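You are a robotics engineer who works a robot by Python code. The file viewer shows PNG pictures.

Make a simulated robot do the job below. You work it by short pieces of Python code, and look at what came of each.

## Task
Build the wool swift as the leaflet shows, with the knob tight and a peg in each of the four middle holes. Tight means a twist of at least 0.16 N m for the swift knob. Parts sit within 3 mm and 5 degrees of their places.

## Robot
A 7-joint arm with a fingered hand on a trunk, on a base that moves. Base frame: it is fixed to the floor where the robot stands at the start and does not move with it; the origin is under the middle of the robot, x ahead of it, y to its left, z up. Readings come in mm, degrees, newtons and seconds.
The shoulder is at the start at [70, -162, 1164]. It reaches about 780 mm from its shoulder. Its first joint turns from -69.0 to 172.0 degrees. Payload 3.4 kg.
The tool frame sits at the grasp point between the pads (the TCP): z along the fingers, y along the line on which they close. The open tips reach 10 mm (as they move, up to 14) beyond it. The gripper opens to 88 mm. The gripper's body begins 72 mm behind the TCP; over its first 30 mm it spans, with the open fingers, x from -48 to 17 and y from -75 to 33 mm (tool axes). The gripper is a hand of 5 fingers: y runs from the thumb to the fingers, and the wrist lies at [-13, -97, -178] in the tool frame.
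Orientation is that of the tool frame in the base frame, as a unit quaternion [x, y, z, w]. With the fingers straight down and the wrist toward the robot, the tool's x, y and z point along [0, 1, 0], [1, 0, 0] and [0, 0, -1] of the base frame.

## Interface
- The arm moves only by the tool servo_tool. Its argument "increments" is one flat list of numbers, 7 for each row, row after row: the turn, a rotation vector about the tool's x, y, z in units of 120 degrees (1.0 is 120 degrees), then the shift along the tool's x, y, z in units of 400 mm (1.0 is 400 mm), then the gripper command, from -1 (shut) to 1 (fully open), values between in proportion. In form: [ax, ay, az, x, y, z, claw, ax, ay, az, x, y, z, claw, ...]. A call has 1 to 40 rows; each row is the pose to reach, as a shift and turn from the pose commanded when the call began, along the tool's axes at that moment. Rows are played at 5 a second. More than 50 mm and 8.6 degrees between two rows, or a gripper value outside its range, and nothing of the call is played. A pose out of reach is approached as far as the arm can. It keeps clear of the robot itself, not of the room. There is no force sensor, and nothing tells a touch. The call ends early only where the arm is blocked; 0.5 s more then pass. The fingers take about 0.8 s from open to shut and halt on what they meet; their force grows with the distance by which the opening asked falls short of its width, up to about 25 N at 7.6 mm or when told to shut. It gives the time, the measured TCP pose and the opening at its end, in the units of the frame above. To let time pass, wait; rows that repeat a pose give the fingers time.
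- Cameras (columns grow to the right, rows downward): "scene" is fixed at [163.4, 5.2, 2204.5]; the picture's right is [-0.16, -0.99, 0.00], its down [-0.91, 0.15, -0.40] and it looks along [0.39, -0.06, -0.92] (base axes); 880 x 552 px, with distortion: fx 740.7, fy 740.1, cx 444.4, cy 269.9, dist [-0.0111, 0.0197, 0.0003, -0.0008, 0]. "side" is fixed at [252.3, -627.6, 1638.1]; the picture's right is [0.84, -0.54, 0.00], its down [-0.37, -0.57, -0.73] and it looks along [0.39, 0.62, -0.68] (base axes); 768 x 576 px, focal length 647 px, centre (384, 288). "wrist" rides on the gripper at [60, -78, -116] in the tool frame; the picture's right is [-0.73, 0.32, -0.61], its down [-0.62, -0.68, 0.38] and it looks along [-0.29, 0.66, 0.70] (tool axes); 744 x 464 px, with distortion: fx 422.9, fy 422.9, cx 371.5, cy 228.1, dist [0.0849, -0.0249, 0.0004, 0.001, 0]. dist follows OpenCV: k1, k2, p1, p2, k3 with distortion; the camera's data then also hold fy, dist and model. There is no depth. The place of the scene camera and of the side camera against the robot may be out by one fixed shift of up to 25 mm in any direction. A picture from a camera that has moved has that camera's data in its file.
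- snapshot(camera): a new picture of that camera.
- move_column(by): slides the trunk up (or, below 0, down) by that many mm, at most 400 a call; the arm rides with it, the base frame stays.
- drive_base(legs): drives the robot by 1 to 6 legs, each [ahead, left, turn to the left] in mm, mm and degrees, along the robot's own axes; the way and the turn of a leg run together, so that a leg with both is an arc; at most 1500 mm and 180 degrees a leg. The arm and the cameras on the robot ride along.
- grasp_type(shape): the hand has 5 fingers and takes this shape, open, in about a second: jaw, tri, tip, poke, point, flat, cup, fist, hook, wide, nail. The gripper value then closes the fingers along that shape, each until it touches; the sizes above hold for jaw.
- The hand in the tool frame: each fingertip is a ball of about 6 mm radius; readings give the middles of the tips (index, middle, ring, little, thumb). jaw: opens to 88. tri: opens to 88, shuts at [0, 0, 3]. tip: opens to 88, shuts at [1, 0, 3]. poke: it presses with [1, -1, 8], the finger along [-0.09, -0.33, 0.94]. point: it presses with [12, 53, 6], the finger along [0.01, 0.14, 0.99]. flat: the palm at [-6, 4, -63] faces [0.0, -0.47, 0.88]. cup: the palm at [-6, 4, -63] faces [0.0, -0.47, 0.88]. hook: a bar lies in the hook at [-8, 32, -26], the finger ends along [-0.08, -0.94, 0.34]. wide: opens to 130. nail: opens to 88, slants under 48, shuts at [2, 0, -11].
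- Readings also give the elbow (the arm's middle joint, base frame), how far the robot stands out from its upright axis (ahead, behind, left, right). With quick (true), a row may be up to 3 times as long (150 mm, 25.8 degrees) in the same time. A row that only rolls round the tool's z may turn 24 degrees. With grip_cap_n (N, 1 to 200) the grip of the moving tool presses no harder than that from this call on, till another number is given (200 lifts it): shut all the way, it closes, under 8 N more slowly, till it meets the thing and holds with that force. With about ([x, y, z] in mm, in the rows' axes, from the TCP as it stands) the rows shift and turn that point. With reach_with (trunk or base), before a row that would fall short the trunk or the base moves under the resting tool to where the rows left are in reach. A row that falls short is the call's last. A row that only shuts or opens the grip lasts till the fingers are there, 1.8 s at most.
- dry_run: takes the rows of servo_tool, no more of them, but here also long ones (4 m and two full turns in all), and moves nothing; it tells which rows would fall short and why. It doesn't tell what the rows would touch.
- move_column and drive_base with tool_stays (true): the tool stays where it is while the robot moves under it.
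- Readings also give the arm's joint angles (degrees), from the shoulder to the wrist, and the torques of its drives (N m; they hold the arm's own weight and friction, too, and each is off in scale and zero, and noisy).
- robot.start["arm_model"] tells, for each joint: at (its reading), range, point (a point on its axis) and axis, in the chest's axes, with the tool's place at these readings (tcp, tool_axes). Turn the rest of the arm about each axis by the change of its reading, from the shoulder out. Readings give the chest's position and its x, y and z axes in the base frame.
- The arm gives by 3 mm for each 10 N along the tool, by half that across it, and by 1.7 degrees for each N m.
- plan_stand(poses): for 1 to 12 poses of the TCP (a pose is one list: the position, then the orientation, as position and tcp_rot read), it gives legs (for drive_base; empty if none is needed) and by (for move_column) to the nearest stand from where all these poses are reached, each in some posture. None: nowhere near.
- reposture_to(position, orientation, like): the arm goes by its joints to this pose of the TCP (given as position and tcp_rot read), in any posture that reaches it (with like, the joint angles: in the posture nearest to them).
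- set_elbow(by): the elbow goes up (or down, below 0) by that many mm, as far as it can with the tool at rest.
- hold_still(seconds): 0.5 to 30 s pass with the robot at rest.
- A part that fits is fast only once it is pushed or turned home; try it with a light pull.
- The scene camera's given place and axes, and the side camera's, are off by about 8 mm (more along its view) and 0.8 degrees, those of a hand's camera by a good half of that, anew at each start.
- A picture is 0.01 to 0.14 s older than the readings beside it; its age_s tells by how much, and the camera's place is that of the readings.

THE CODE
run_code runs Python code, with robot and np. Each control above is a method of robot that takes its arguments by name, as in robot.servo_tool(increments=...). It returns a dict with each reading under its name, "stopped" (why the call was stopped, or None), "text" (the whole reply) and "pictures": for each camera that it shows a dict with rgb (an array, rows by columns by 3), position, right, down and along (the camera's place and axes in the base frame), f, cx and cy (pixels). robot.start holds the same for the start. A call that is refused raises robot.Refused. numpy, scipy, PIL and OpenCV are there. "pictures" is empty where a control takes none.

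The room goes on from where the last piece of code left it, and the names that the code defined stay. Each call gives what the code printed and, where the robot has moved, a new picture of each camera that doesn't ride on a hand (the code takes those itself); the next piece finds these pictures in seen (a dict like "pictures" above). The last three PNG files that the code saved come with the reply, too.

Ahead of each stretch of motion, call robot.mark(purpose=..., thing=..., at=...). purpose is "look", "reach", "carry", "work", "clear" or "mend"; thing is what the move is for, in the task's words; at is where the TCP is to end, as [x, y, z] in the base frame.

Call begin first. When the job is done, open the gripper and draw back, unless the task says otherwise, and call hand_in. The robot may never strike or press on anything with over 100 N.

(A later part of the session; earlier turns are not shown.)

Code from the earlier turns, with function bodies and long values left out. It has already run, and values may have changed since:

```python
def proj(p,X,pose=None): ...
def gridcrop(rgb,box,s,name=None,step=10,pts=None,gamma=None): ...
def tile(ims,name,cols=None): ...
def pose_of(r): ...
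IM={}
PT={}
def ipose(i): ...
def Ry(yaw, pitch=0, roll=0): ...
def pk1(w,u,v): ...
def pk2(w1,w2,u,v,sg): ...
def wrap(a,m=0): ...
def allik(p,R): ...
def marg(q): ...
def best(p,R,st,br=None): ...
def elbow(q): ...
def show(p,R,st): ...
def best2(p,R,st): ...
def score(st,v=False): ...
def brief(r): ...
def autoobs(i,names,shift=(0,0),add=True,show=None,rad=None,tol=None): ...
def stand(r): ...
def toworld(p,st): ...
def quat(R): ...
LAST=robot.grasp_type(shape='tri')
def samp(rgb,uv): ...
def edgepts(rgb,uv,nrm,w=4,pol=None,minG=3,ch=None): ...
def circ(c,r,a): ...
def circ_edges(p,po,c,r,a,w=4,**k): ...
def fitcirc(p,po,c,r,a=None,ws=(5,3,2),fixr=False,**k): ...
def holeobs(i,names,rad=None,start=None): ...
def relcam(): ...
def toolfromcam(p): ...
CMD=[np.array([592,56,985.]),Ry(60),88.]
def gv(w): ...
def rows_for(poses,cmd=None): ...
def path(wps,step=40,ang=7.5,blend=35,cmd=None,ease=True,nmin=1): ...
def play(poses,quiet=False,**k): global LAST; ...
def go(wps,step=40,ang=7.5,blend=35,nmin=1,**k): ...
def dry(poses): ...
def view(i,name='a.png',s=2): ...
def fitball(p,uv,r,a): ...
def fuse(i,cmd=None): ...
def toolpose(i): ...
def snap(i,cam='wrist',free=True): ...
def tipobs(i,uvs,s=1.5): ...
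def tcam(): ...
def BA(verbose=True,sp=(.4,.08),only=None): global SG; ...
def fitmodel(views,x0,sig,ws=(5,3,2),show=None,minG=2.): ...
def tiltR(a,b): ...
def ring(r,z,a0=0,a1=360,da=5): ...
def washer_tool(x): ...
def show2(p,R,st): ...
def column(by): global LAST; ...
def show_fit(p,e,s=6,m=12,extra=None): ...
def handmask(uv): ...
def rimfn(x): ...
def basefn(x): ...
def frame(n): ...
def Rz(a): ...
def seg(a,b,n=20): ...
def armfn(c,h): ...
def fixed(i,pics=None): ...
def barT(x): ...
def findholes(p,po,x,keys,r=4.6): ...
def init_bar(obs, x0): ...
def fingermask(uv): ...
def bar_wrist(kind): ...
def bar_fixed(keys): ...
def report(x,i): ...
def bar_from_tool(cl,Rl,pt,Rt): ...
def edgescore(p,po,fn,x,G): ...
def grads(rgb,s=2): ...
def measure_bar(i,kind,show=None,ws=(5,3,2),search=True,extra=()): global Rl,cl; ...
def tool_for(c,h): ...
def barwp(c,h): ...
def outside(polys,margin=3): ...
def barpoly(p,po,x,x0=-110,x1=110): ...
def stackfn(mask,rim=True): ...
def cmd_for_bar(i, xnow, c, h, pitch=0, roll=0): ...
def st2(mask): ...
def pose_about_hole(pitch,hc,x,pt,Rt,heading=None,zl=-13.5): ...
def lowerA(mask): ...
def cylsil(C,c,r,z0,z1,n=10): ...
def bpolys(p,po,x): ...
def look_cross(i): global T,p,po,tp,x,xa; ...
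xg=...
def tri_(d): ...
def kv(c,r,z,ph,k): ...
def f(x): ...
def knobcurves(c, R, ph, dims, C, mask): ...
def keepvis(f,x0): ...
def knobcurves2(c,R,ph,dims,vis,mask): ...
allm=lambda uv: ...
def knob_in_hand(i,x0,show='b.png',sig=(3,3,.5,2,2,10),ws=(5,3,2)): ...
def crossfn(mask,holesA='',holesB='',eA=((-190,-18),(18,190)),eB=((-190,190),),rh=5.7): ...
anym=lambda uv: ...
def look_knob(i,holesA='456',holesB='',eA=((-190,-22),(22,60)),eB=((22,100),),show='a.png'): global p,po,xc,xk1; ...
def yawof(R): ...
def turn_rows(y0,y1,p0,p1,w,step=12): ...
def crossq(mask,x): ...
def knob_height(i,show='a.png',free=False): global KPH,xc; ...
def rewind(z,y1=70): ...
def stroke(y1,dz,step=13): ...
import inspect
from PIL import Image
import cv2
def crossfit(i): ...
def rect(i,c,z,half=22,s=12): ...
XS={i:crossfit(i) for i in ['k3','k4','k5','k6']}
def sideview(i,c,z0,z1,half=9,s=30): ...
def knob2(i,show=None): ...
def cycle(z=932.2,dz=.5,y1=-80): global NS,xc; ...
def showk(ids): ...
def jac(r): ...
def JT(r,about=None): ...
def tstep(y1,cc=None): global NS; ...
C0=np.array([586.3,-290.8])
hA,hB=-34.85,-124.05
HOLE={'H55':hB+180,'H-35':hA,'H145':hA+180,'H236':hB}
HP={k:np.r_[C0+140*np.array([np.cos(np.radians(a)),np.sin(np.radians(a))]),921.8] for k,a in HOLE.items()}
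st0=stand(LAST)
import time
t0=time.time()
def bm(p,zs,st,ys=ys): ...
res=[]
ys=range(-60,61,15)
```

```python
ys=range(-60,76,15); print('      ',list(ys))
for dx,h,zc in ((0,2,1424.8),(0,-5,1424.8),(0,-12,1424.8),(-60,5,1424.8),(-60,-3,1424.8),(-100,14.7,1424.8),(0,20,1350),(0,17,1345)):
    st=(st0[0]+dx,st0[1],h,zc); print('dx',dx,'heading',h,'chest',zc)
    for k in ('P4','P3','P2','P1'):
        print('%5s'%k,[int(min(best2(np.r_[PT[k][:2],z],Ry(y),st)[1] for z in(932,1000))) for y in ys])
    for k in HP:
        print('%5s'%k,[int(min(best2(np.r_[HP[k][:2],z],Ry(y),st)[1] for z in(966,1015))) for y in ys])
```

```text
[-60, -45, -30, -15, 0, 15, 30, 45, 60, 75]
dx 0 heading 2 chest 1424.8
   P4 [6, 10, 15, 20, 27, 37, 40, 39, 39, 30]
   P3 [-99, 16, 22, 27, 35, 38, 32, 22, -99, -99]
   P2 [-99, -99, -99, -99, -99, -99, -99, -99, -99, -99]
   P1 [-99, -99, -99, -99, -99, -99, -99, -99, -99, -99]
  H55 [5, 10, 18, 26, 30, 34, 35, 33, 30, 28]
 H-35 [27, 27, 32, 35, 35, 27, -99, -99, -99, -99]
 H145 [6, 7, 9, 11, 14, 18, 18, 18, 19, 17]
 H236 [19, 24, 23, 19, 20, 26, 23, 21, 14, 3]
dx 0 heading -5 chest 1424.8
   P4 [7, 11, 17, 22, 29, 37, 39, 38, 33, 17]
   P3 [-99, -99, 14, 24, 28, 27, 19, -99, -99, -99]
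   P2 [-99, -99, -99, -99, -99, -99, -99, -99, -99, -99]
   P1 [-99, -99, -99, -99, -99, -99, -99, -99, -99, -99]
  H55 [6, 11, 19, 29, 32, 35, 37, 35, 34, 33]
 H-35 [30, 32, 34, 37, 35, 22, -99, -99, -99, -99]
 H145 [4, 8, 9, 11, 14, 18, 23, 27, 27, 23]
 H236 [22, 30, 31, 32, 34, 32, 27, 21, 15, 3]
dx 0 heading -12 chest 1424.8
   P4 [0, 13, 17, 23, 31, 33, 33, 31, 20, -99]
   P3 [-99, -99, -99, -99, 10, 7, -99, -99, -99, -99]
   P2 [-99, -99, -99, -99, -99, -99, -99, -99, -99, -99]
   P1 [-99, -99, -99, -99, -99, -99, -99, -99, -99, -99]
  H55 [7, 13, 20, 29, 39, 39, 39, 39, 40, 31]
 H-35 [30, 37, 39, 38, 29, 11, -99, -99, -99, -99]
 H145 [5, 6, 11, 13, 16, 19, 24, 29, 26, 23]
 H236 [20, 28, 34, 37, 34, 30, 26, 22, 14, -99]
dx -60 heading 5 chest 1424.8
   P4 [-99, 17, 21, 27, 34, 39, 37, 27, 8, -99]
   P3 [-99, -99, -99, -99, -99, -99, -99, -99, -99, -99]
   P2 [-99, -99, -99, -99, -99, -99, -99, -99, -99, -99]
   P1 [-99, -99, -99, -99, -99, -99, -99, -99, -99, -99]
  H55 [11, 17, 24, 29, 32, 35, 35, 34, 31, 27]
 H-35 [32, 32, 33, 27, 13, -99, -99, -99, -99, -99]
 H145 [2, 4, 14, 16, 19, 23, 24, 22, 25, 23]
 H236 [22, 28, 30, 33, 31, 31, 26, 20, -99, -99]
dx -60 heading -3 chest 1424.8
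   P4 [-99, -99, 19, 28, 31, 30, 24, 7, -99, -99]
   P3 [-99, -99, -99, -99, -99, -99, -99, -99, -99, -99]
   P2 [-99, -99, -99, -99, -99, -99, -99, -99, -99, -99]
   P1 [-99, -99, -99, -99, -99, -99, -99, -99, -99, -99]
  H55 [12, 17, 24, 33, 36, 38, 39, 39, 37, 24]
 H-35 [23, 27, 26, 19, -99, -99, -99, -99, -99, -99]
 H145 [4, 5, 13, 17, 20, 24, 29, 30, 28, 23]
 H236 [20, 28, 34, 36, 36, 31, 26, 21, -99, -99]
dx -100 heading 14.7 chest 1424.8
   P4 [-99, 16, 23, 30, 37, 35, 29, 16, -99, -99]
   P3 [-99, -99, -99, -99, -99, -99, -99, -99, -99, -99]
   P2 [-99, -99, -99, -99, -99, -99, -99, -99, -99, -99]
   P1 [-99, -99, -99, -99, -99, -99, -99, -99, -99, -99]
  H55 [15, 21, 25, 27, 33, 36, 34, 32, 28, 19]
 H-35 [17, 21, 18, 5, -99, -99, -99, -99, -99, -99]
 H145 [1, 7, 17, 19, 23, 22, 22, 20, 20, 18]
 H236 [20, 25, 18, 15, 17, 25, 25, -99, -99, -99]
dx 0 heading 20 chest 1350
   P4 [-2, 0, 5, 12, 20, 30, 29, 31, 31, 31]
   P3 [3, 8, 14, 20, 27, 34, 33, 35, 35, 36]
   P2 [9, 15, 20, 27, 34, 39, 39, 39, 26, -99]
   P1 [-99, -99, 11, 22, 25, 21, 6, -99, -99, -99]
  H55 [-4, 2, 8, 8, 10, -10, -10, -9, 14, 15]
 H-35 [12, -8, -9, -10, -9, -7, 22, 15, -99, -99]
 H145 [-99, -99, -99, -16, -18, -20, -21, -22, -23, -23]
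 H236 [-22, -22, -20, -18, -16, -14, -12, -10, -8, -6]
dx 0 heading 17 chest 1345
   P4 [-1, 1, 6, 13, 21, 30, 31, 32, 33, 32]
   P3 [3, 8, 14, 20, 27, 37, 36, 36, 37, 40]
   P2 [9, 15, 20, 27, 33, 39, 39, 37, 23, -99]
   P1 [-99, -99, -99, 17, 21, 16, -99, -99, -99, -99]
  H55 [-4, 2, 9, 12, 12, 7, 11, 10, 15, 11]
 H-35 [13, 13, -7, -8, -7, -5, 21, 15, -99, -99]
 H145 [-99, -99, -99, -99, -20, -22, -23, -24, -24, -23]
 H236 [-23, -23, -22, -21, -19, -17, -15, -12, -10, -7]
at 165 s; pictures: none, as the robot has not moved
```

```python
ys=range(-60,76,15); print('      ',list(ys))
for h,zc,ks in ((14.7,1424.8,('P4','P2','H-35')),(-4,1424.8,('P3','H145','H236')),(-8,1424.8,('P3','H145','H236')),(14.7,1365,('P2','P1','H55','H-35')),(11,1355,('P2','P1','H55','H-35')),(8,1345,('P2','P1','H55','H-35'))):
    st=(st0[0],st0[1],h,zc); print('heading',h,'chest',zc)
    for k in ks:
        if k[0]=='P': print('%5s'%k,[int(min(best2(np.r_[PT[k][:2],z],Ry(y),st)[1] for z in(953,1030))) for y in ys])
        else: print('%5s'%k,[int(min(best2(np.r_[HP[k][:2],z],Ry(y),st)[1] for z in(988,1035))) for y in ys])
def overlay(i,c,prof,box,s):
    p=IM[i]['p'];po=ipose(i); P=np.vstack([ring(r,z,0,355,6)+[c[0],c[1],0] for r,z in prof])
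    return gridcrop(p['rgb'],box,s,gamma=1.,pts=proj(p,P,po),step=20)
prof=[(8,958.5),(10.8,955.5),(10.8,948.5),(9.5,885)]
tile([overlay('w35',PT['P4'],prof,(220,50,420,250),4.5),overlay('w36',PT['P4'],prof,(280,0,480,200),4.5)],'a.png')
```

```text
[-60, -45, -30, -15, 0, 15, 30, 45, 60, 75]
heading 14.7 chest 1424.8
   P4 [2, 5, 9, 16, 23, 33, 37, 38, 38, 39]
   P2 [-99, 8, 23, 30, 34, 32, 25, 8, -99, -99]
 H-35 [19, 26, 32, 35, 34, 31, 21, -99, -99, -99]
heading -4 chest 1424.8
   P3 [-99, 10, 21, 27, 34, 35, 31, 19, -99, -99]
 H145 [1, 3, 5, 8, 11, 15, 19, 22, 25, 22]
 H236 [20, 23, 28, 28, 29, 29, 23, 19, 14, 7]
heading -8 chest 1424.8
   P3 [-99, -99, 17, 23, 28, 29, 23, 4, -99, -99]
 H145 [1, 3, 6, 8, 11, 15, 20, 25, 25, 21]
 H236 [19, 28, 31, 33, 33, 28, 24, 19, 15, 7]
heading 14.7 chest 1365
   P2 [8, 15, 20, 27, 33, 39, 39, 34, 19, -99]
   P1 [-99, -99, -99, 11, 15, 10, -99, -99, -99, -99]
  H55 [-4, 2, 8, 12, 14, 11, 14, 24, 19, 15]
 H-35 [13, 14, 16, 28, 29, 22, 19, 14, -99, -99]
heading 11 chest 1355
   P2 [8, 15, 20, 27, 32, 39, 39, 32, 14, -99]
   P1 [-99, -99, -99, -99, 8, -99, -99, -99, -99, -99]
  H55 [-4, 2, 9, 14, 14, 16, 20, 25, 18, 17]
 H-35 [11, 16, 18, 19, 21, 22, 20, 15, -99, -99]
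heading 8 chest 1345
   P2 [3, 15, 20, 27, 32, 39, 39, 30, 10, -99]
   P1 [-99, -99, -99, -99, -99, -99, -99, -99, -99, -99]
  H55 [-5, 1, 11, 14, 20, 22, 26, 22, 20, 17]
 H-35 [11, 16, 20, 24, 26, 24, 20, 15, -99, -99]
at 165 s; pictures: a.png
```

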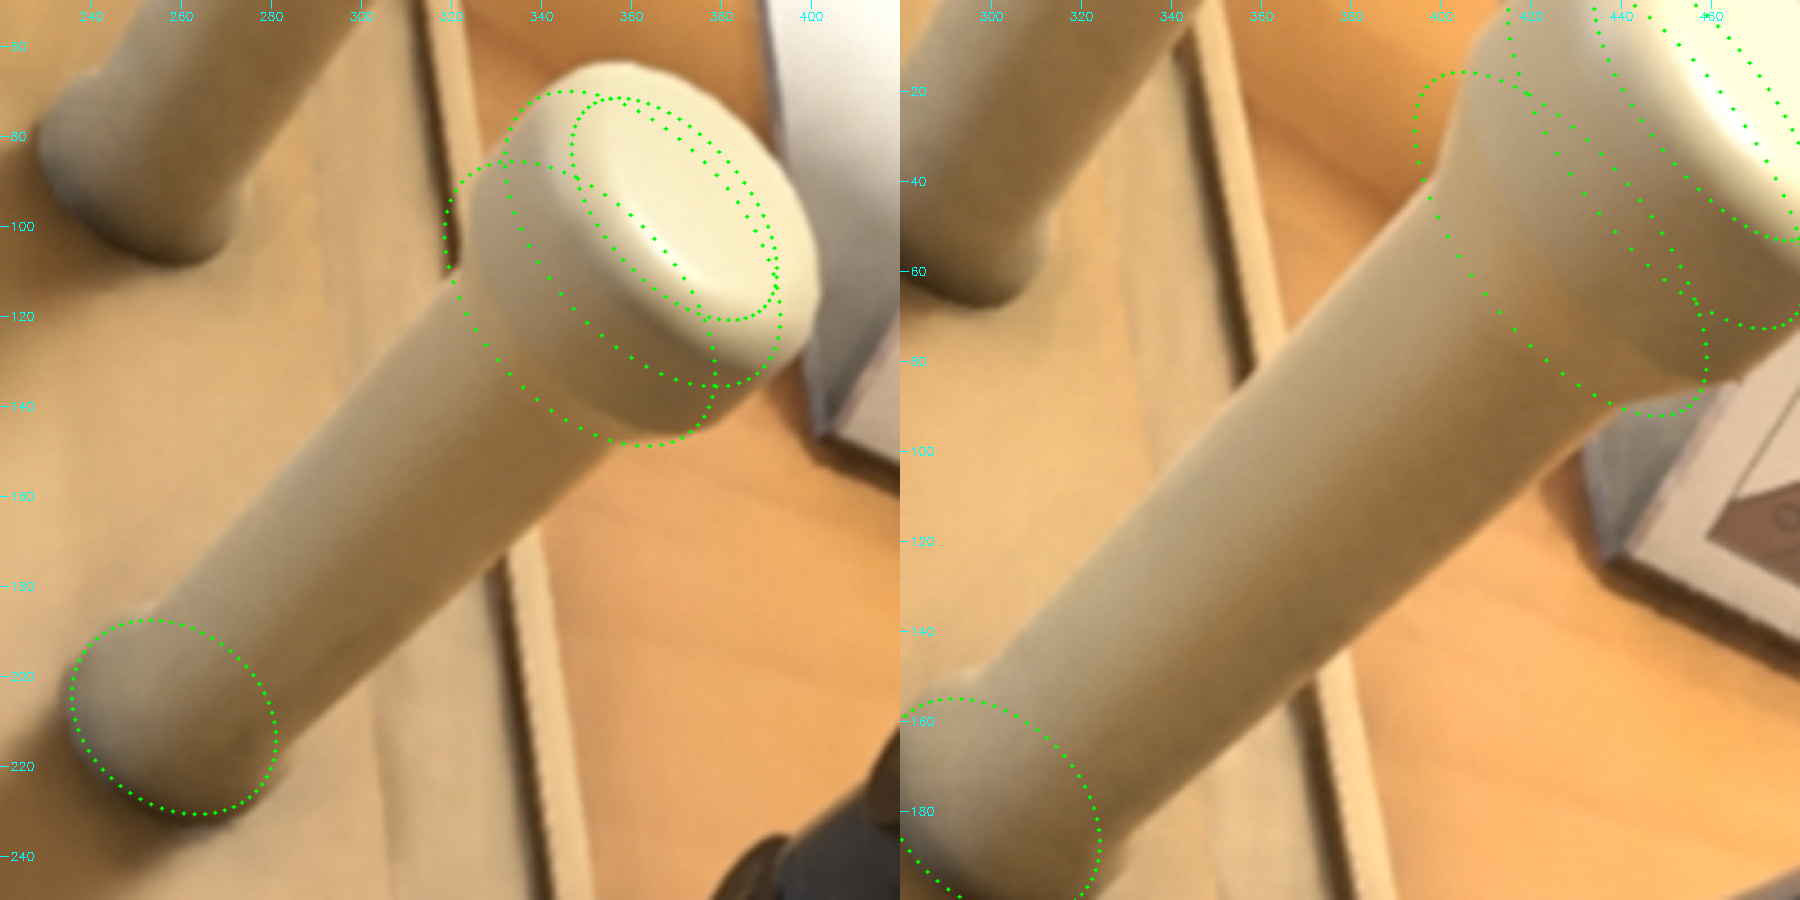

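```python
from scipy.spatial import cKDTree
def pegprof(D,tenon=None):
    rf,hf,hc,rs,h1,h2,rh,H,rr=D[:9]
    K=[(rf,0),(rf,hf),(rs,hc),(rs,h1),(rh,h2),(rh,H-rr)]; N=[6,10,100,8,14]
    if tenon is not None:
        rt,L,ch=tenon; K=[(rt-ch,-L),(rt,-L+ch),(rt,0)]+K; N=[4,28,1]+N
    P=[np.linspace(K[k],K[k+1],N[k],endpoint=False) for k in range(len(N))]
    a=np.linspace(0,np.pi/2,10); P.append(np.c_[rh-rr+rr*np.cos(a),H-rr+rr*np.sin(a)])
    return np.vstack(P)
def pegpts(prof,idx,ang,c,R): 
    q=prof[idx]; return np.c_[q[:,0]*np.cos(ang),q[:,0]*np.sin(ang),q[:,1]]@R.T+c
def pegsil(p,po,prof,c,R,ds=3):
    A=np.radians(np.arange(0,360,2.)); I,AA=np.meshgrid(np.arange(len(prof)),A,indexing='ij')
    uv=proj(p,pegpts(prof,I.ravel(),AA.ravel(),c,R),po); lo=uv.min(0)-4; s=6
    U=((uv-lo)*s).reshape(len(prof),len(A),2); M=np.zeros((int(U[...,1].max())+30,int(U[...,0].max())+30),np.uint8)
    for k in range(len(prof)-1):
        cv2.fillConvexPoly(M,cv2.convexHull(np.round(U[k:k+2].reshape(-1,2)).astype(np.int32)),1)
    ct=max(cv2.findContours(M,cv2.RETR_EXTERNAL,cv2.CHAIN_APPROX_NONE)[0],key=len)[:,0][::ds*s]
    _,j=cKDTree(U.reshape(-1,2)).query(ct); j=j[np.r_[True,np.diff(j)!=0]]
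    return I.ravel()[j],AA.ravel()[j]
PD=np.array([10,3,8,8,61,65,11,75,2.5])
def inpic(uv): return (uv[:,0]>4)&(uv[:,0]<740)&(uv[:,1]>4)&(uv[:,1]<460)
x=np.r_[756.8,39.9,885,0,0,PD]
for ws in((6,4),(3,2),(2,1.5)):
    views=[]
    for i in('w35','w36','w37'):
        p=IM[i]['p'];po=ipose(i); I,A=pegsil(p,po,pegprof(x[5:]),x[:3],tiltR(x[3],x[4]))
        views.append((p,po,lambda q,I=I,A=A:[(pegpts(pegprof(q[5:]),I,A,q[:3],tiltR(q[3],q[4])),{'mask':inpic})]))
    x=fitmodel(views,x,[2,2,.5,1,1,1,1,2,1,2,2,1,2,1],ws=ws,minG=1.,show='a.png')
PD=x[5:].copy(); print(x)
```

```text
fit [755.84  39.67 884.83   0.94   1.11  10.2    1.68   7.65   7.83  59.64  66.48  11.17  75.51   3.82] +- [0.24 0.21 0.38 0.22 0.25 0.07 0.43 0.55 0.02 0.46 0.41 0.04 0.34 0.3 ] med px 0.68 n 405
fit [755.68  39.79 884.94   0.79   0.93  10.17   1.39   7.86   7.79  59.82  66.64  11.15  75.71   3.91] +- [0.21 0.19 0.32 0.2  0.22 0.07 0.4  0.56 0.02 0.38 0.37 0.04 0.3  0.26] med px 0.38 n 367
fit [755.88  39.57 884.74   0.56   0.75  10.25   1.21   8.2    7.8   60.06  67.04  11.17  76.     4.15] +- [0.17 0.16 0.25 0.18 0.19 0.06 0.33 0.48 0.02 0.31 0.29 0.04 0.25 0.26] med px 0.22 n 342
[755.88  39.57 884.74   0.56   0.75  10.25   1.21   8.2    7.8   60.06  67.04  11.17  76.     4.15]
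at 165 s; pictures: a.png
```

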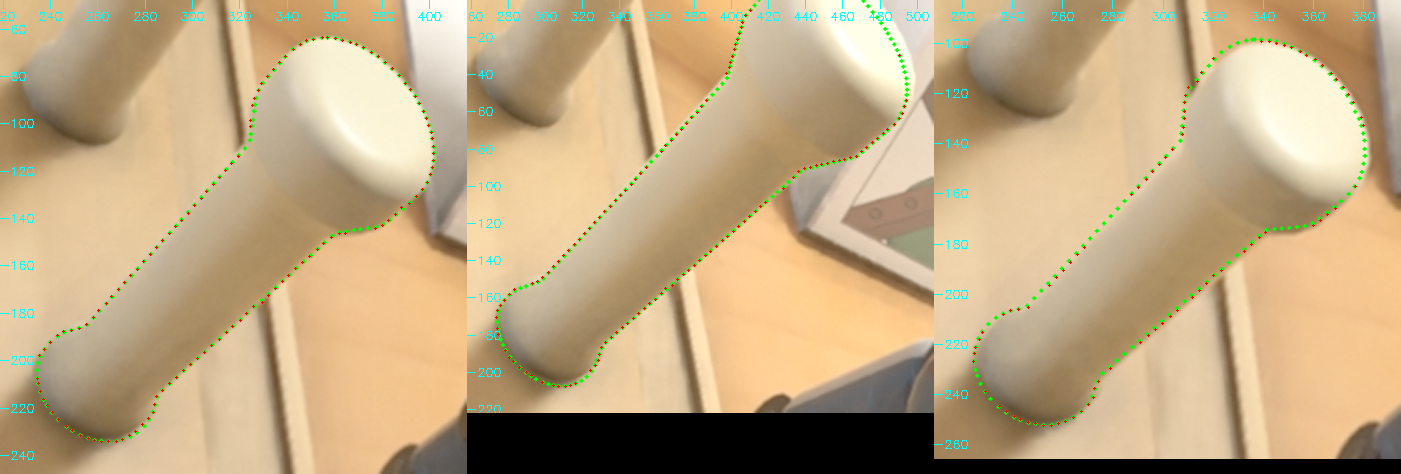

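```python
PB={k:np.r_[PT[k][:2]+[0,0],884.8] for k in('P1','P2','P3','P4')}
c=CMD[0].copy()
up=c+[6,10,42]
ps1=[(c+[-.8,-.8,0],Ry(-63),44)]+path([(c+[0,0,22],Ry(-62),44),(up,Ry(-58),42)],step=22,blend=10,cmd=(c+[-.8,-.8,0],Ry(-63),44))
pre=np.r_[756.6,40.6,988.]
ps2=path([(up+[40,80,30],Ry(-38),40),(pre+[-8,-16,18],Ry(12),40),(pre,Ry(15),40)],step=45,blend=60,cmd=ps1[-1])
r=robot.dry_run(increments=rows_for(ps1+ps2)); print(r['text'][:300],len(ps1),len(ps2))
if 'every row' in r['text']:
    robot.mark(purpose='clear',thing='swift knob',at=up.tolist()); play(ps1)
    snap('w50')
    if LAST['stopped'] is None:
        robot.mark(purpose='reach',thing='peg',at=[756.6,40,956.]); play(ps2); snap('w51')
        Image.fromarray(IM['w50']['p']['rgb']).resize((1116,696),Image.LANCZOS).save('a.png')
        Image.fromarray(IM['w51']['p']['rgb']).resize((1488,928),Image.LANCZOS).save('b.png')
```

```text
every row is in reach
fingertips at the last pose, as now bent (base frame): [[768.0, 50.0, 987.0], [775.0, 36.0, 987.0], [758.0, 18.0, 1045.0], [761.0, 8.0, 1049.0], [743.0, 26.0, 989.0]] 5 12
t 166.8 p [ 592.5 -278.8  976.1] yaw -57.73 z [-0.14  0.08] w 41.3 stop None
   q [-22.1, 18.0, 31.6, 108.8, -2.6, -73.7, 53.0] tq [1.14, 6.24, 2.29, 4.07, -0.29, 0.37, 0.0] base [216.2, 107.5, 14.7] chest [220.0, 107.5, 1423.8] elb [274.3, -157.8, 1147.7]
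   err [-1.31 -0.48  2.9 ] [0.08 0.14 0.27] tips [[6.8, 26.8, 2.8], [-7.8, 26.4, 3.1], [-0.3, -28.3, 1.7]]
t 170.4 p [757.3  37.9 990. ] yaw 15.11 z [-0.07 -0.09] w 41.0 stop None
   q [10.4, 22.4, -13.5, 95.7, 14.7, -64.6, 15.8] tq [7.59, 4.07, 2.37, 4.19, -0.01, 0.56, -0.03] base [216.2, 107.5, 14.7] chest [220.5, 108.0, 1425.8] elb [430.7, -115.0, 1149.1]
   err [ 0.7 -2.7  2. ] [-0.09  0.07  0.11] tips [[6.8, 26.8, 2.8], [-7.1, 26.0, 3.6], [0.0, -27.4, 2.1]]
at 170 s; pictures: scene, side, a.png, b.png
```

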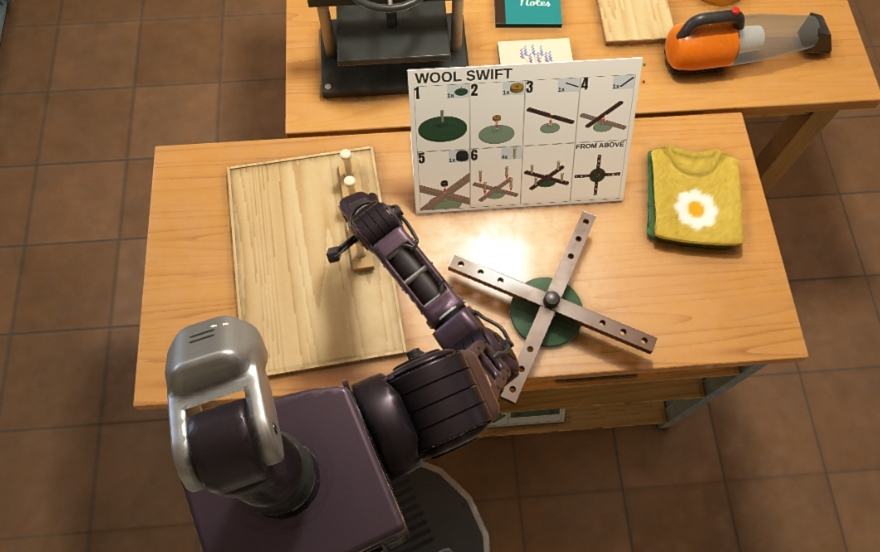

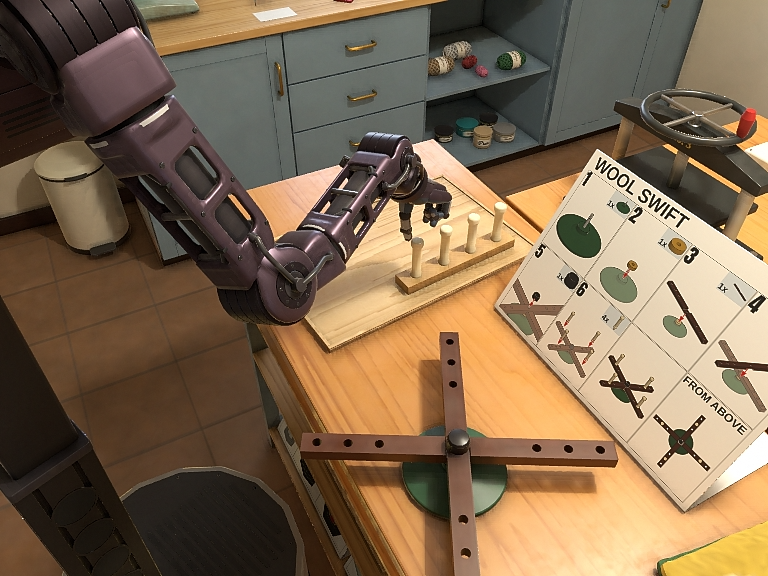

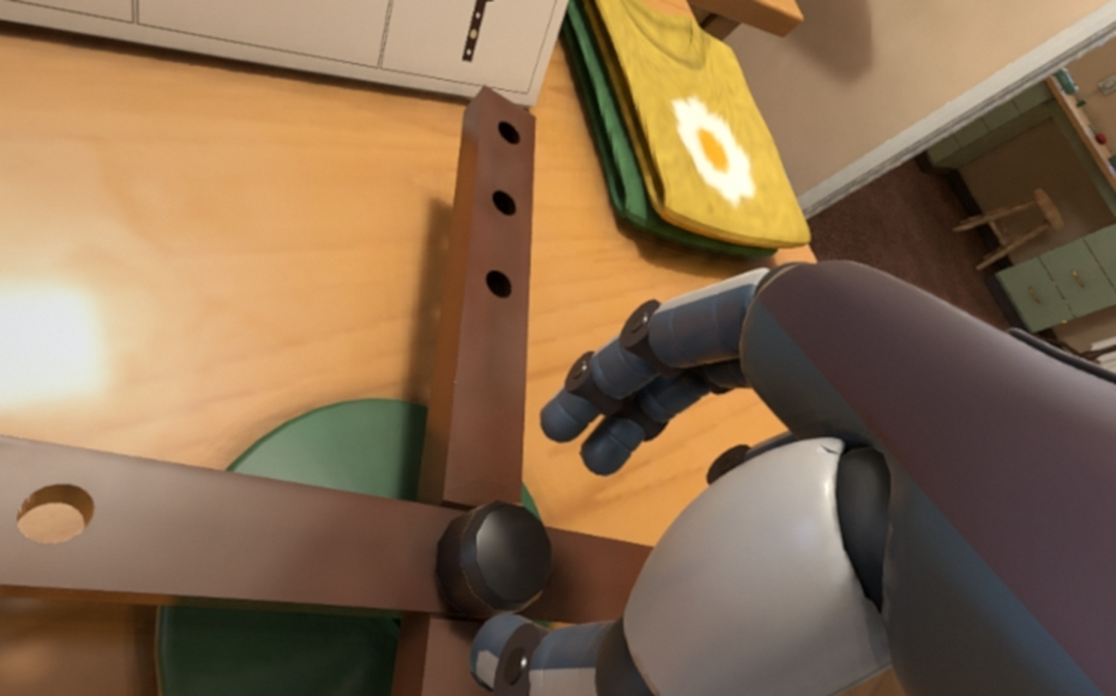

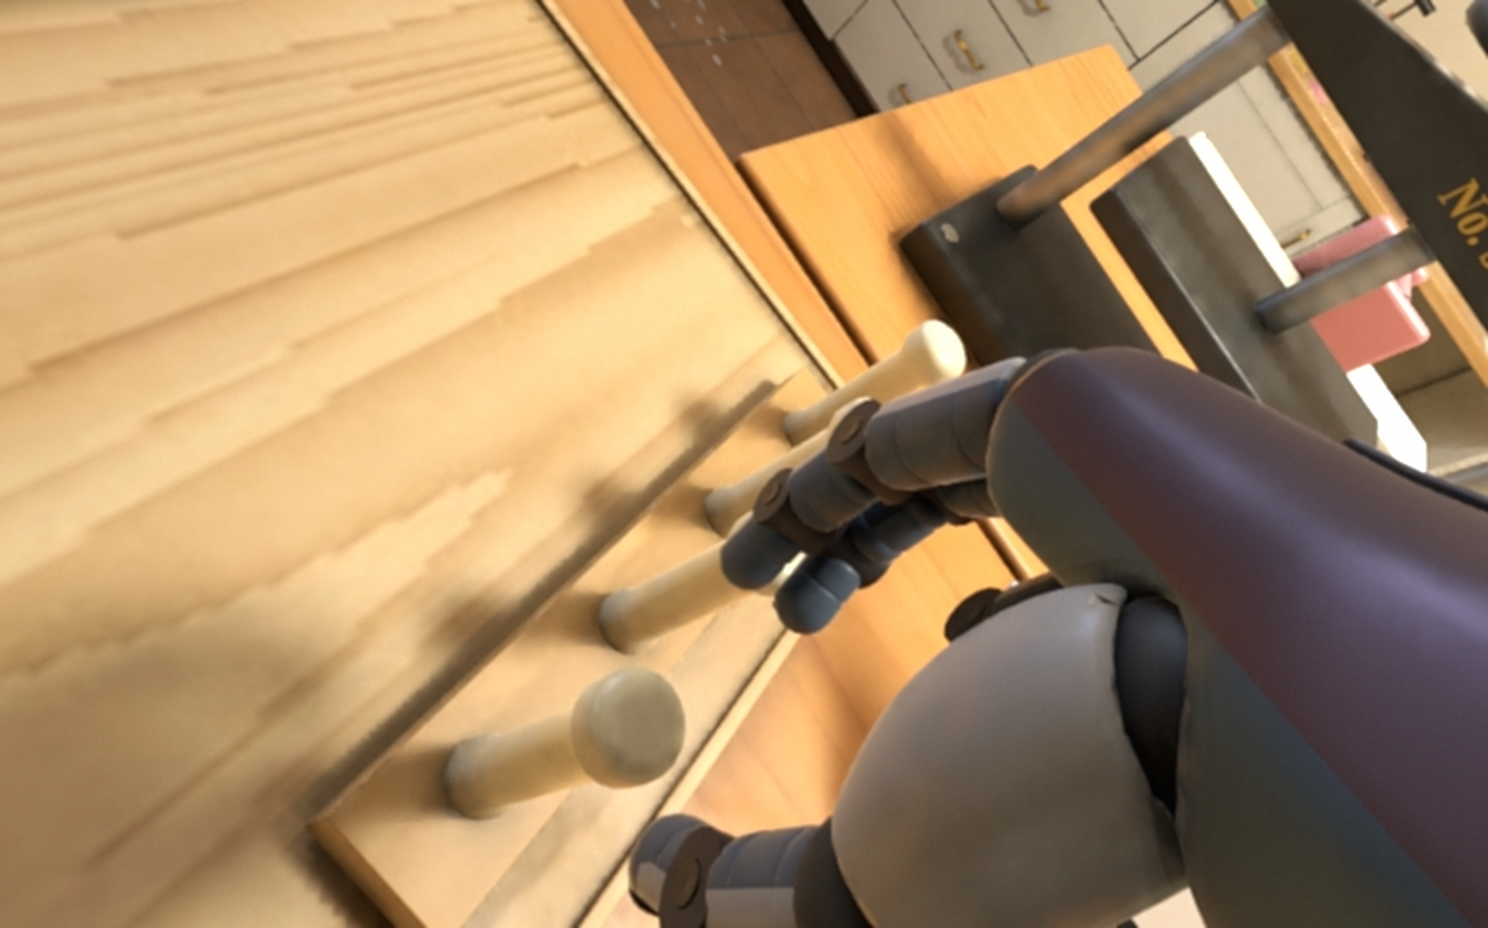

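```python
def fitpeg(i,c0,sig=(3,3,1,.3,.3),tilt0=(0,0),mask=None,tenon=None,ws=((8,5),(3,2),(2,1.5)),show='a.png',minG=.8):
    p=IM[i]['p'];po=ipose(i); x0=np.r_[c0,tilt0]; x=x0.copy(); prof=pegprof(PD,tenon); mk=inpic if mask is None else (lambda uv:inpic(uv)&mask(uv))
    for w in ws:
        I,A=pegsil(p,po,prof,x[:3],tiltR(x[3],x[4]),ds=2)
        x=fitmodel([(p,po,lambda q:[(pegpts(prof,I,A,q[:3],tiltR(q[3],q[4])),{'mask':mk})])],np.r_[x[:2],x0[2:]],sig,ws=w,minG=minG,show=show)
    return x
x=fitpeg('w51',PB['P4'])
p,R=toolpose('w51'); head=x[:3]+tiltR(x[3],x[4])@[0,0,69.4]; print(p,head,'head in tool',R.T@(head-p))
# joint check of the shape with the earlier views (each with its own small offset)
q=np.r_[756.3,39.8,884.8,0,0,PD,np.zeros(12)]
for ws in((3,2),(2,1.5)):
    views=[]
    for n,i in enumerate(('w35','w36','w37','w51')):
        p=IM[i]['p'];po=ipose(i); I,A=pegsil(p,po,pegprof(q[5:14]),q[:3]+q[14+3*n:17+3*n],tiltR(q[3],q[4]))
        views.append((p,po,lambda u,I=I,A=A,n=n:[(pegpts(pegprof(u[5:14]),I,A,u[:3]+u[14+3*n:17+3*n],tiltR(u[3],u[4])),{'mask':inpic})]))
    q=fitmodel(views,q,[2,2,.5,1,1,1,1,2,1,2,2,1,2,1]+[.7]*12,ws=ws,minG=1.,show='b.png')
```

```text
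fit [757.88  40.38 881.21   0.05   0.18] +- [0.14 0.09 0.32 0.08 0.11] med px 0.33 n 148
fit [758.25  40.25 881.66   0.27   0.2 ] +- [0.18 0.11 0.46 0.08 0.12] med px 0.37 n 108
fit [757.52  40.54 885.52   0.28   0.35] +- [0.12 0.08 0.3  0.07 0.09] med px 0.23 n 119
[756.91  39.01 988.9 ] [757.94  40.2  954.92] head in tool [ 0.92  1.34 33.98]
fit [755.65  40.15 885.32   0.06   0.18  10.08   0.99   7.47   7.73  59.23  66.04  10.95  75.87   4.12  -0.39  -0.01   0.59  -0.22  -0.03   1.19  -0.36  -0.76
   0.68   0.88   0.83  -1.45] +- [0.44 0.41 0.46 0.11 0.13 0.06 0.32 0.44 0.03 0.3  0.3  0.05 0.33 0.26 0.35 0.35 0.33 0.36 0.36 0.33 0.35 0.35 0.35 0.36 0.36 0.52] med px 0.21 n 482
fit [755.49  40.35 885.47   0.28   0.4   10.03   1.26   7.28   7.7   58.78  65.49  10.93  75.45   4.01  -0.54   0.07   0.89  -0.5    0.16   1.64  -0.31  -0.9
   0.78   1.23   0.73  -1.99] +- [0.44 0.41 0.46 0.1  0.12 0.05 0.26 0.45 0.03 0.29 0.29 0.04 0.31 0.18 0.35 0.35 0.33 0.35 0.35 0.31 0.35 0.35 0.34 0.36 0.36 0.52] med px 0.16 n 491
at 170 s; pictures: a.png, b.png
```

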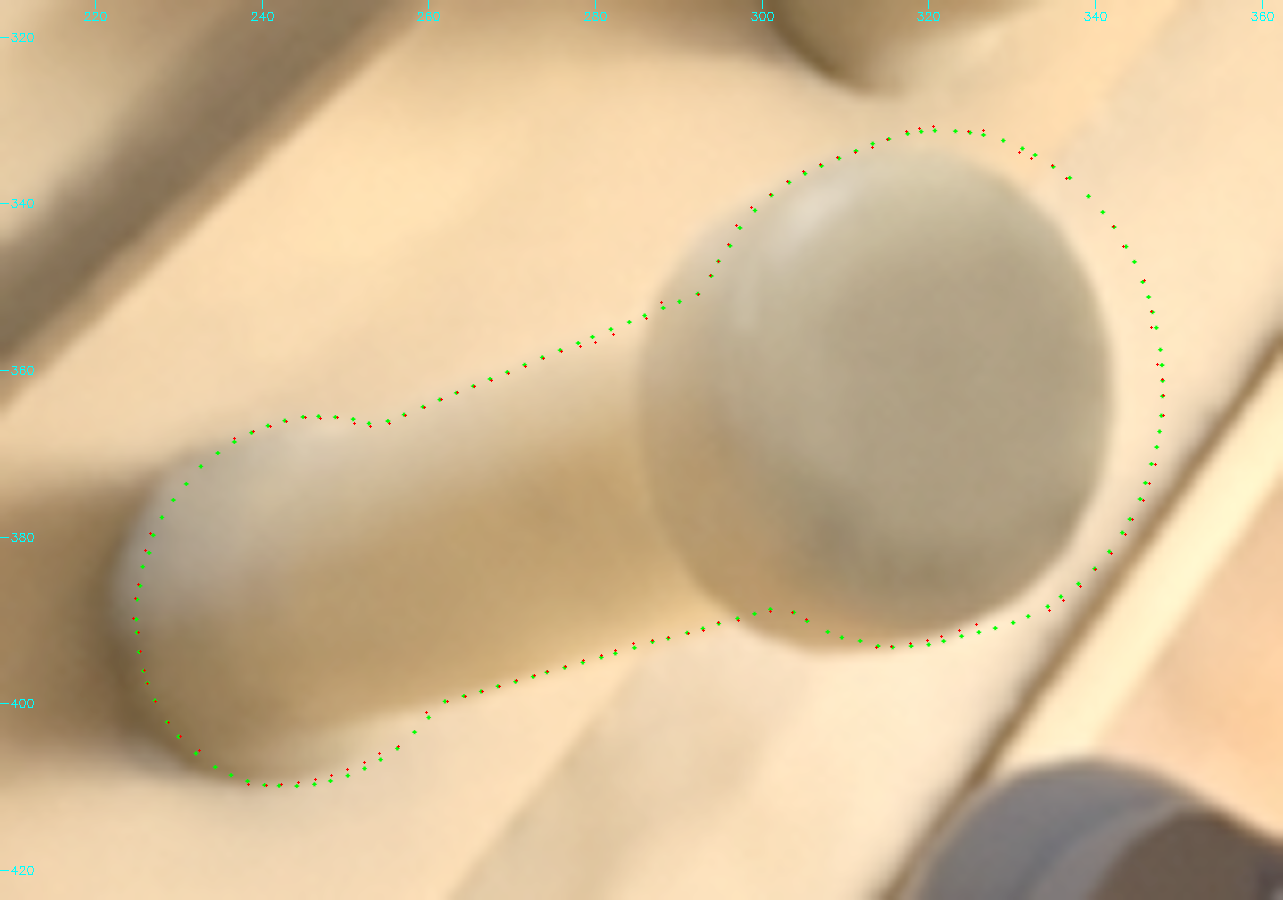

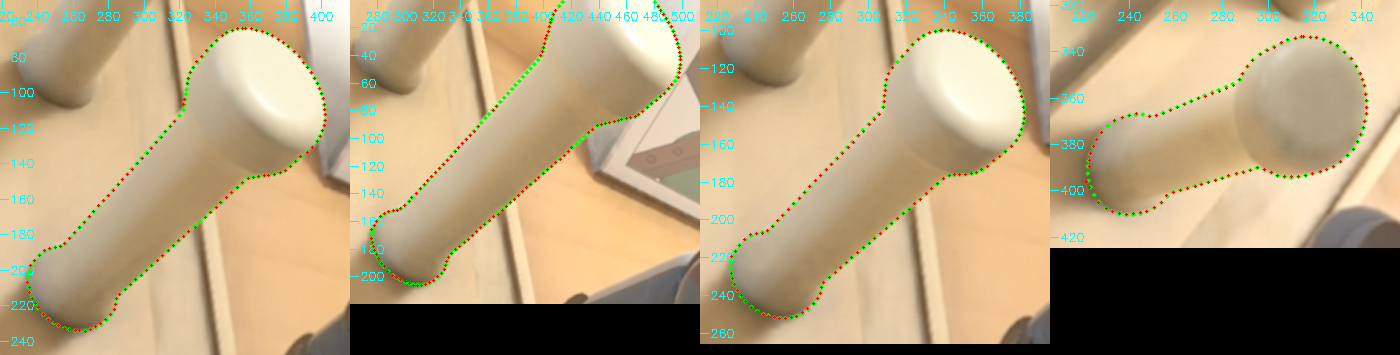

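```python
PD=q[5:14].copy(); HB=68.5
src=inspect.getsource(fitmodel).replace('minG=2.):','minG=2.,start=None):').replace('x=x0.copy();','x=x0.copy() if start is None else np.array(start,float);')
exec(src)
def fitpeg(i,c0,sig=(3,3,1,.3,.3),tilt0=(0,0),mask=None,tenon=None,ws=((8,5),(3,2),(2,1.5)),show='a.png',minG=.8):
    p=IM[i]['p'];po=ipose(i); x0=np.r_[c0,tilt0]; x=x0.copy(); prof=pegprof(PD,tenon); mk=inpic if mask is None else (lambda uv:inpic(uv)&mask(uv))
    for w in ws:
        I,A=pegsil(p,po,prof,x[:3],tiltR(x[3],x[4]),ds=2)
        x=fitmodel([(p,po,lambda q:[(pegpts(prof,I,A,q[:3],tiltR(q[3],q[4])),{'mask':mk})])],x0,sig,ws=w,minG=minG,show=show,start=x)
    return x
def toolmeas(i):
    # tool pose as the readings give it
    return pose_of(IM[i]['r'])
x=fitpeg('w51',PB['P4']+[0,0,-1])
p,R=toolpose('w51'); head=x[:3]+tiltR(x[3],x[4])@[0,0,HB]; d=head-p; print(p,head,d)
tgt=CMD[0]+d+[0,0,2.7]; print(tgt)
if np.abs(d[:2]).max()<3 and 35.5<-d[2]<38.5:
    ps_=path([(tgt+[0,0,12],None,38),(tgt,None,34)],step=14,blend=6)+[(tgt,CMD[1],0)]
    play(ps_,grip_cap_n=14); snap('w52',free=False)
    Image.fromarray(IM['w52']['p']['rgb']).resize((1488,928),Image.LANCZOS).save('b.png')
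```

```text
fit [757.01  40.83 883.21   0.12   0.3 ] +- [0.13 0.09 0.29 0.07 0.1 ] med px 0.27 n 145
fit [756.95  40.85 883.23   0.13   0.34] +- [0.12 0.08 0.27 0.07 0.09] med px 0.21 n 142
fit [756.93  40.91 883.25   0.18   0.35] +- [0.11 0.07 0.26 0.06 0.09] med px 0.17 n 136
[756.91  39.01 988.9 ] [757.35  40.7  951.75] [  0.44   1.69 -37.15]
[757.04  42.29 953.55]
t 173.1 p [757.3  41.  955.2] yaw 15.11 z [ 0.02 -0.16] w 15.0 stop None
   q [10.0, 20.7, -14.4, 88.9, 13.3, -57.8, 15.1] tq [7.25, 3.28, 2.08, 4.64, -0.08, 0.51, 0.02] base [216.2, 107.5, 14.7] chest [220.5, 108.0, 1425.8] elb [429.2, -108.5, 1142.5]
   err [ 0.26 -1.29  1.65] [-0.16 -0.02  0.11] tips [[7.7, 12.7, 2.7], [-7.0, 13.3, 2.8], [0.3, -14.3, 2.0]]
at 173 s; pictures: scene, side, a.png, b.png
```

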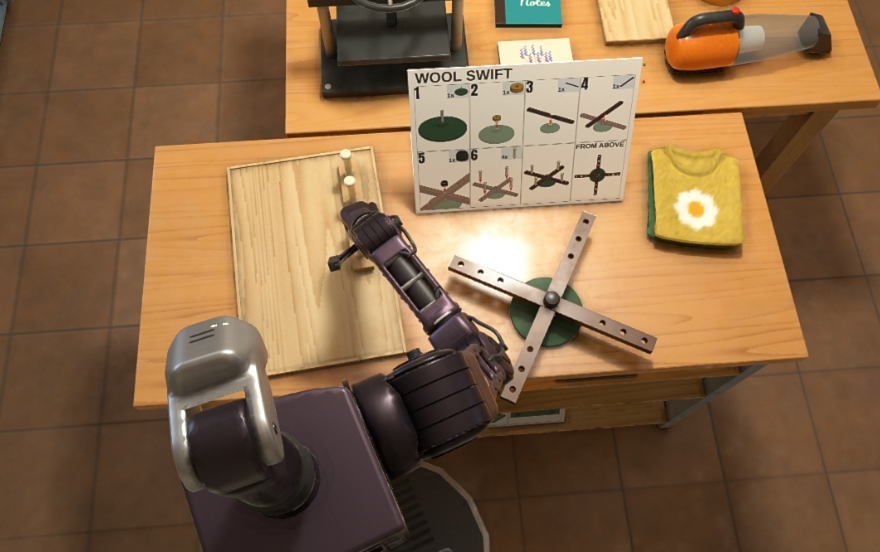

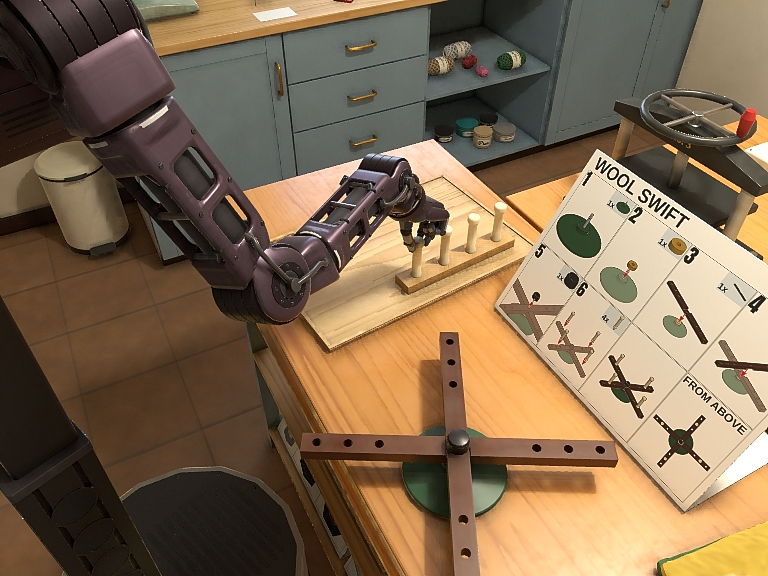

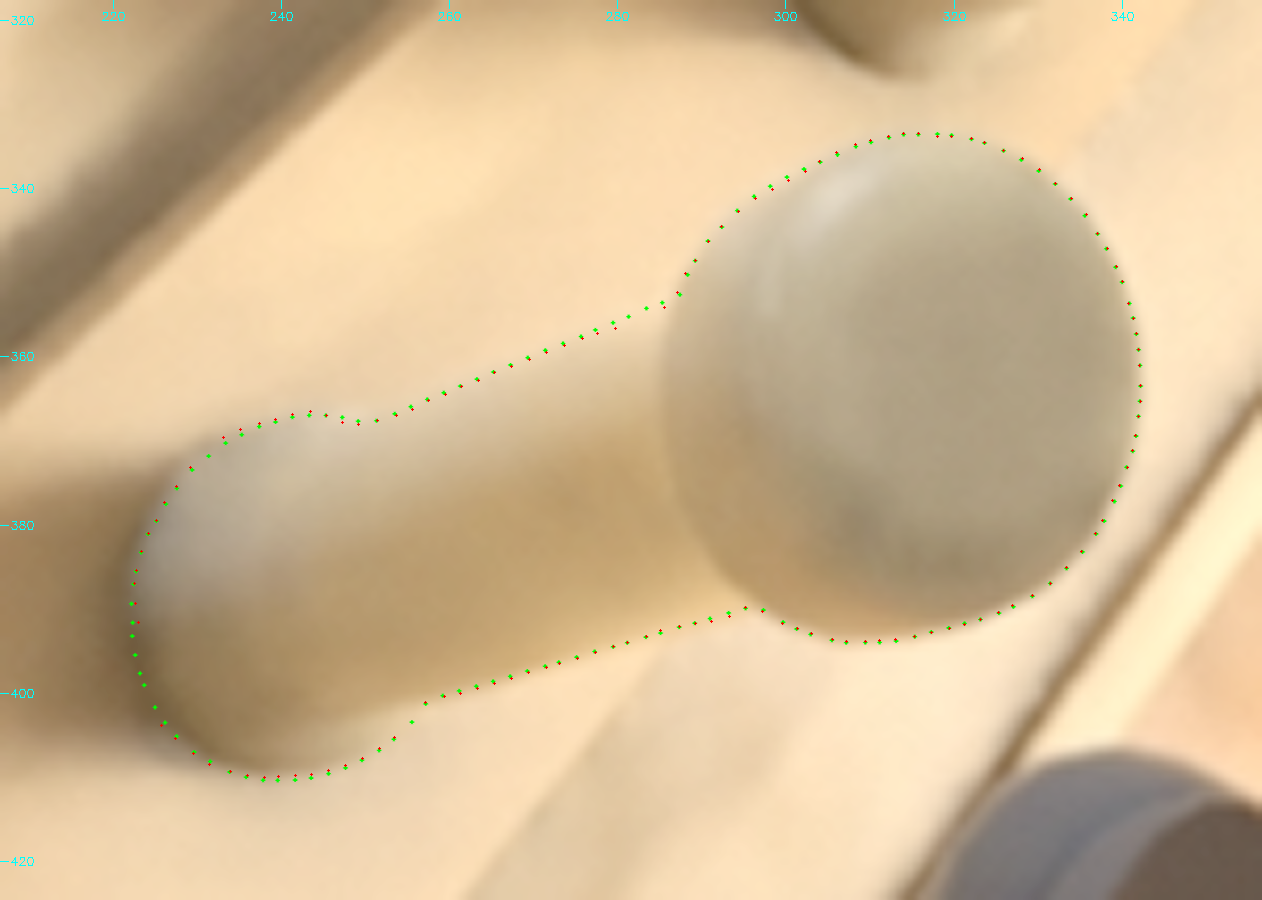

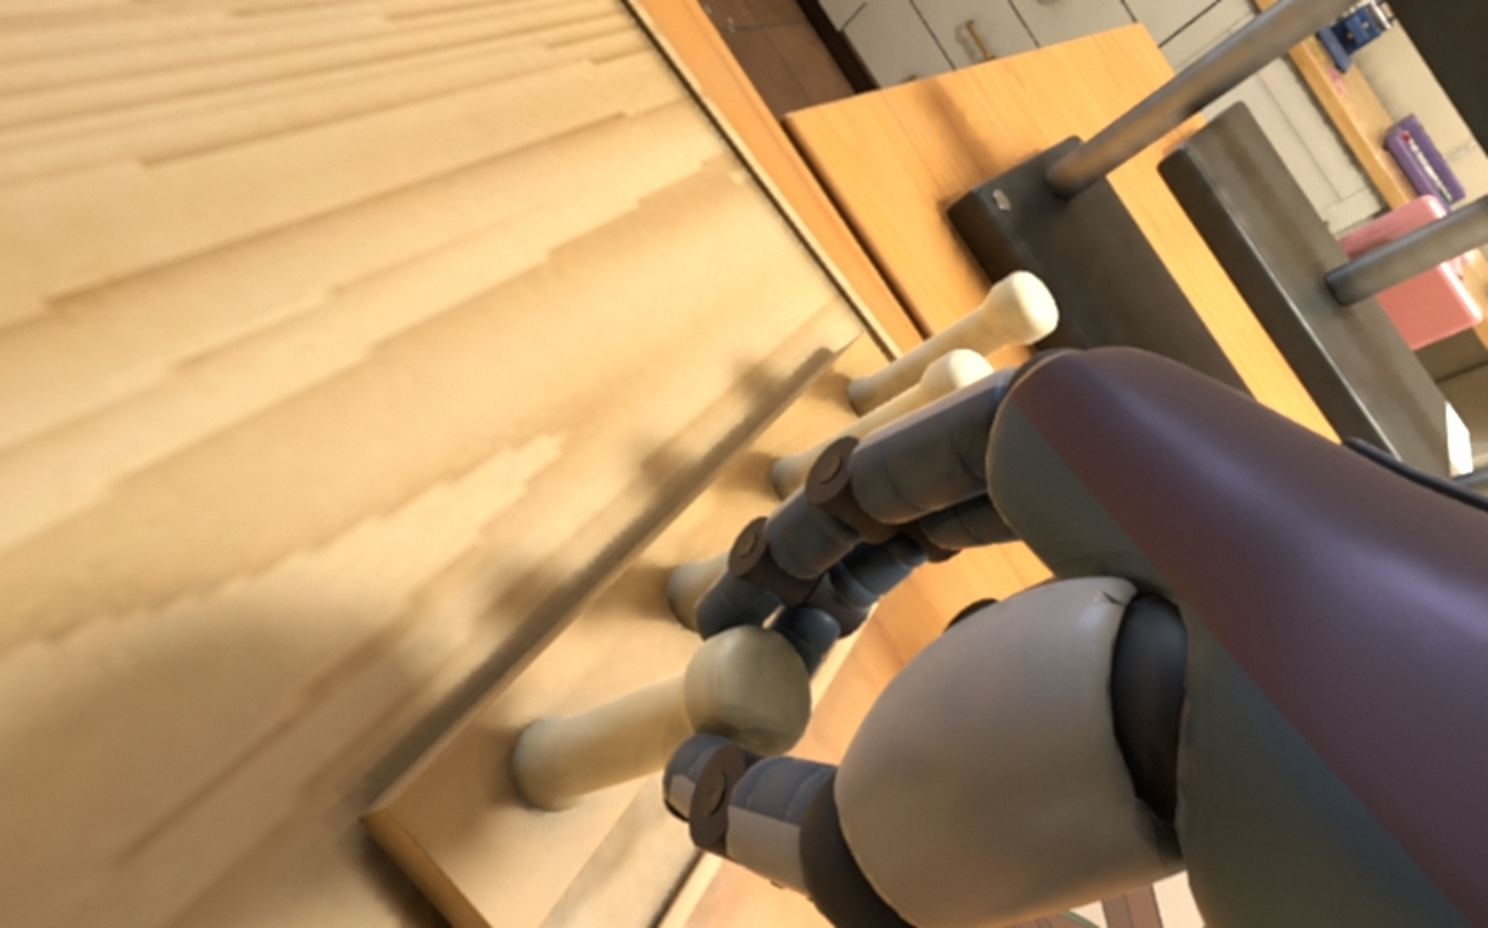

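```python
HEADP=np.array([[345,318],[352,290],[372,255],[404,215],[510,172],[560,168],[744,240],[744,464],[372,464],[340,425],[330,395],[338,368],[356,362],[385,376],[420,376],[420,330],[400,320],[385,308],[362,312]],float)
hm=outside([HEADP],3)
xg=fitpeg('w52',PB['P4'],mask=hm,show=None); p,R=toolpose('w52'); print('foot in tool',R.T@(xg[:3]-p))
robot.mark(purpose='carry',thing='peg',at=[*HP['H236'][:2],993.])
c=CMD[0].copy()
ps_=[(c+[0,0,z],CMD[1],0) for z in(3,9,17,27)]
ps_+=path([(c+[0,-2,48],None,0),(np.array([738,-2,1040.]),Ry(20),0)],step=26,blend=20,cmd=ps_[-1],ease=True)[0:]
r=robot.dry_run(increments=rows_for(ps_)); print(r['text'][:40],len(ps_))
if 'every row' in r['text']:
    play(ps_); snap('w53')
    Image.fromarray(IM['w53']['p']['rgb']).resize((1488,928),Image.LANCZOS).save('b.png')
```

```text
Traceback (most recent call last):
  File "code117", line 3, in <module>
    xg=fitpeg('w52',PB['P4'],mask=hm,show=None); p,R=toolpose('w52'); print('foot in tool',R.T@(xg[:3]-p))
  File "code116", line 8, in fitpeg
    x=fitmodel([(p,po,lambda q:[(pegpts(prof,I,A,q[:3],tiltR(q[3],q[4])),{'mask':mk})])],x0,sig,ws=w,minG=minG,show=show,start=x)
  File "code116", line 5, in <lambda>
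    p=IM[i]['p'];po=ipose(i); x0=np.r_[c0,tilt0]; x=x0.copy(); prof=pegprof(PD,tenon); mk=inpic if mask is None else (lambda uv:inpic(uv)&mask(uv))
                                                                                                                                          ~~~~^^^^
  File "code49", line 5, in m
    for poly in polys: ok&=np.array([cv2.pointPolygonTest(poly,(float(a),float(b)),True)<-margin for a,b in uv])
                                     ~~~~~~~~~~~~~~~~~~~~^^^^^^^^^^^^^^^^^^^^^^^^^^^^^^^
cv2.error: OpenCV(4.12.0) /io/opencv/modules/imgproc/src/geometry.cpp:105: error: (-215:Assertion failed) total >= 0 && (depth == CV_32S || depth == CV_32F) in function 'pointPolygonTest'
at 173 s; pictures: none, as the robot has not moved
```

```python
hm=outside([HEADP.astype(np.float32)],3)
xg=fitpeg('w52',PB['P4'],mask=hm,show='a.png'); p,R=toolpose('w52'); print('foot in tool',R.T@(xg[:3]-p))
robot.mark(purpose='carry',thing='peg',at=[*HP['H236'][:2],993.])
c=CMD[0].copy()
ps_=[(c+[0,0,z],CMD[1],0) for z in(3,9,17,27)]
ps_+=path([(c+[0,-2,48],None,0),(np.array([738,-2,1040.]),Ry(20),0)],step=26,blend=20,cmd=ps_[-1],ease=True)[0:]
r=robot.dry_run(increments=rows_for(ps_)); print(r['text'][:40],len(ps_))
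if 'every row' in r['text']:
    play(ps_); snap('w53')
    Image.fromarray(IM['w53']['p']['rgb']).resize((1488,928),Image.LANCZOS).save('b.png')
```

```text
fit [756.7   40.33 886.24  -0.44   1.19] +- [0.14 0.09 0.28 0.08 0.15] med px 0.44 n 138
fit [757.13  40.14 886.02  -0.51   0.95] +- [0.12 0.09 0.27 0.07 0.14] med px 0.35 n 136
fit [757.17  40.11 886.14  -0.6    0.91] +- [0.11 0.08 0.26 0.06 0.13] med px 0.27 n 132
foot in tool [-0.53 -0.2  69.21]
every row is in reach
fingertips at the  9
t 175.4 p [ 738.2   -2.9 1042. ] yaw 20.04 z [-0.03  0.16] w 14.1 stop None
   q [6.5, 31.7, -8.2, 108.0, 26.7, -71.0, 11.8] tq [6.64, 5.71, 2.95, 3.9, -0.01, 0.46, 0.01] base [216.2, 107.5, 14.7] chest [220.4, 107.6, 1425.8] elb [424.0, -169.9, 1163.9]
   err [ 0.2 -0.9  2. ] [0.16 0.03 0.04] tips [[8.0, 11.8, 3.1], [-7.8, 12.5, 3.8], [0.3, -14.3, 2.0]]
at 175 s; pictures: scene, side, a.png, b.png
```

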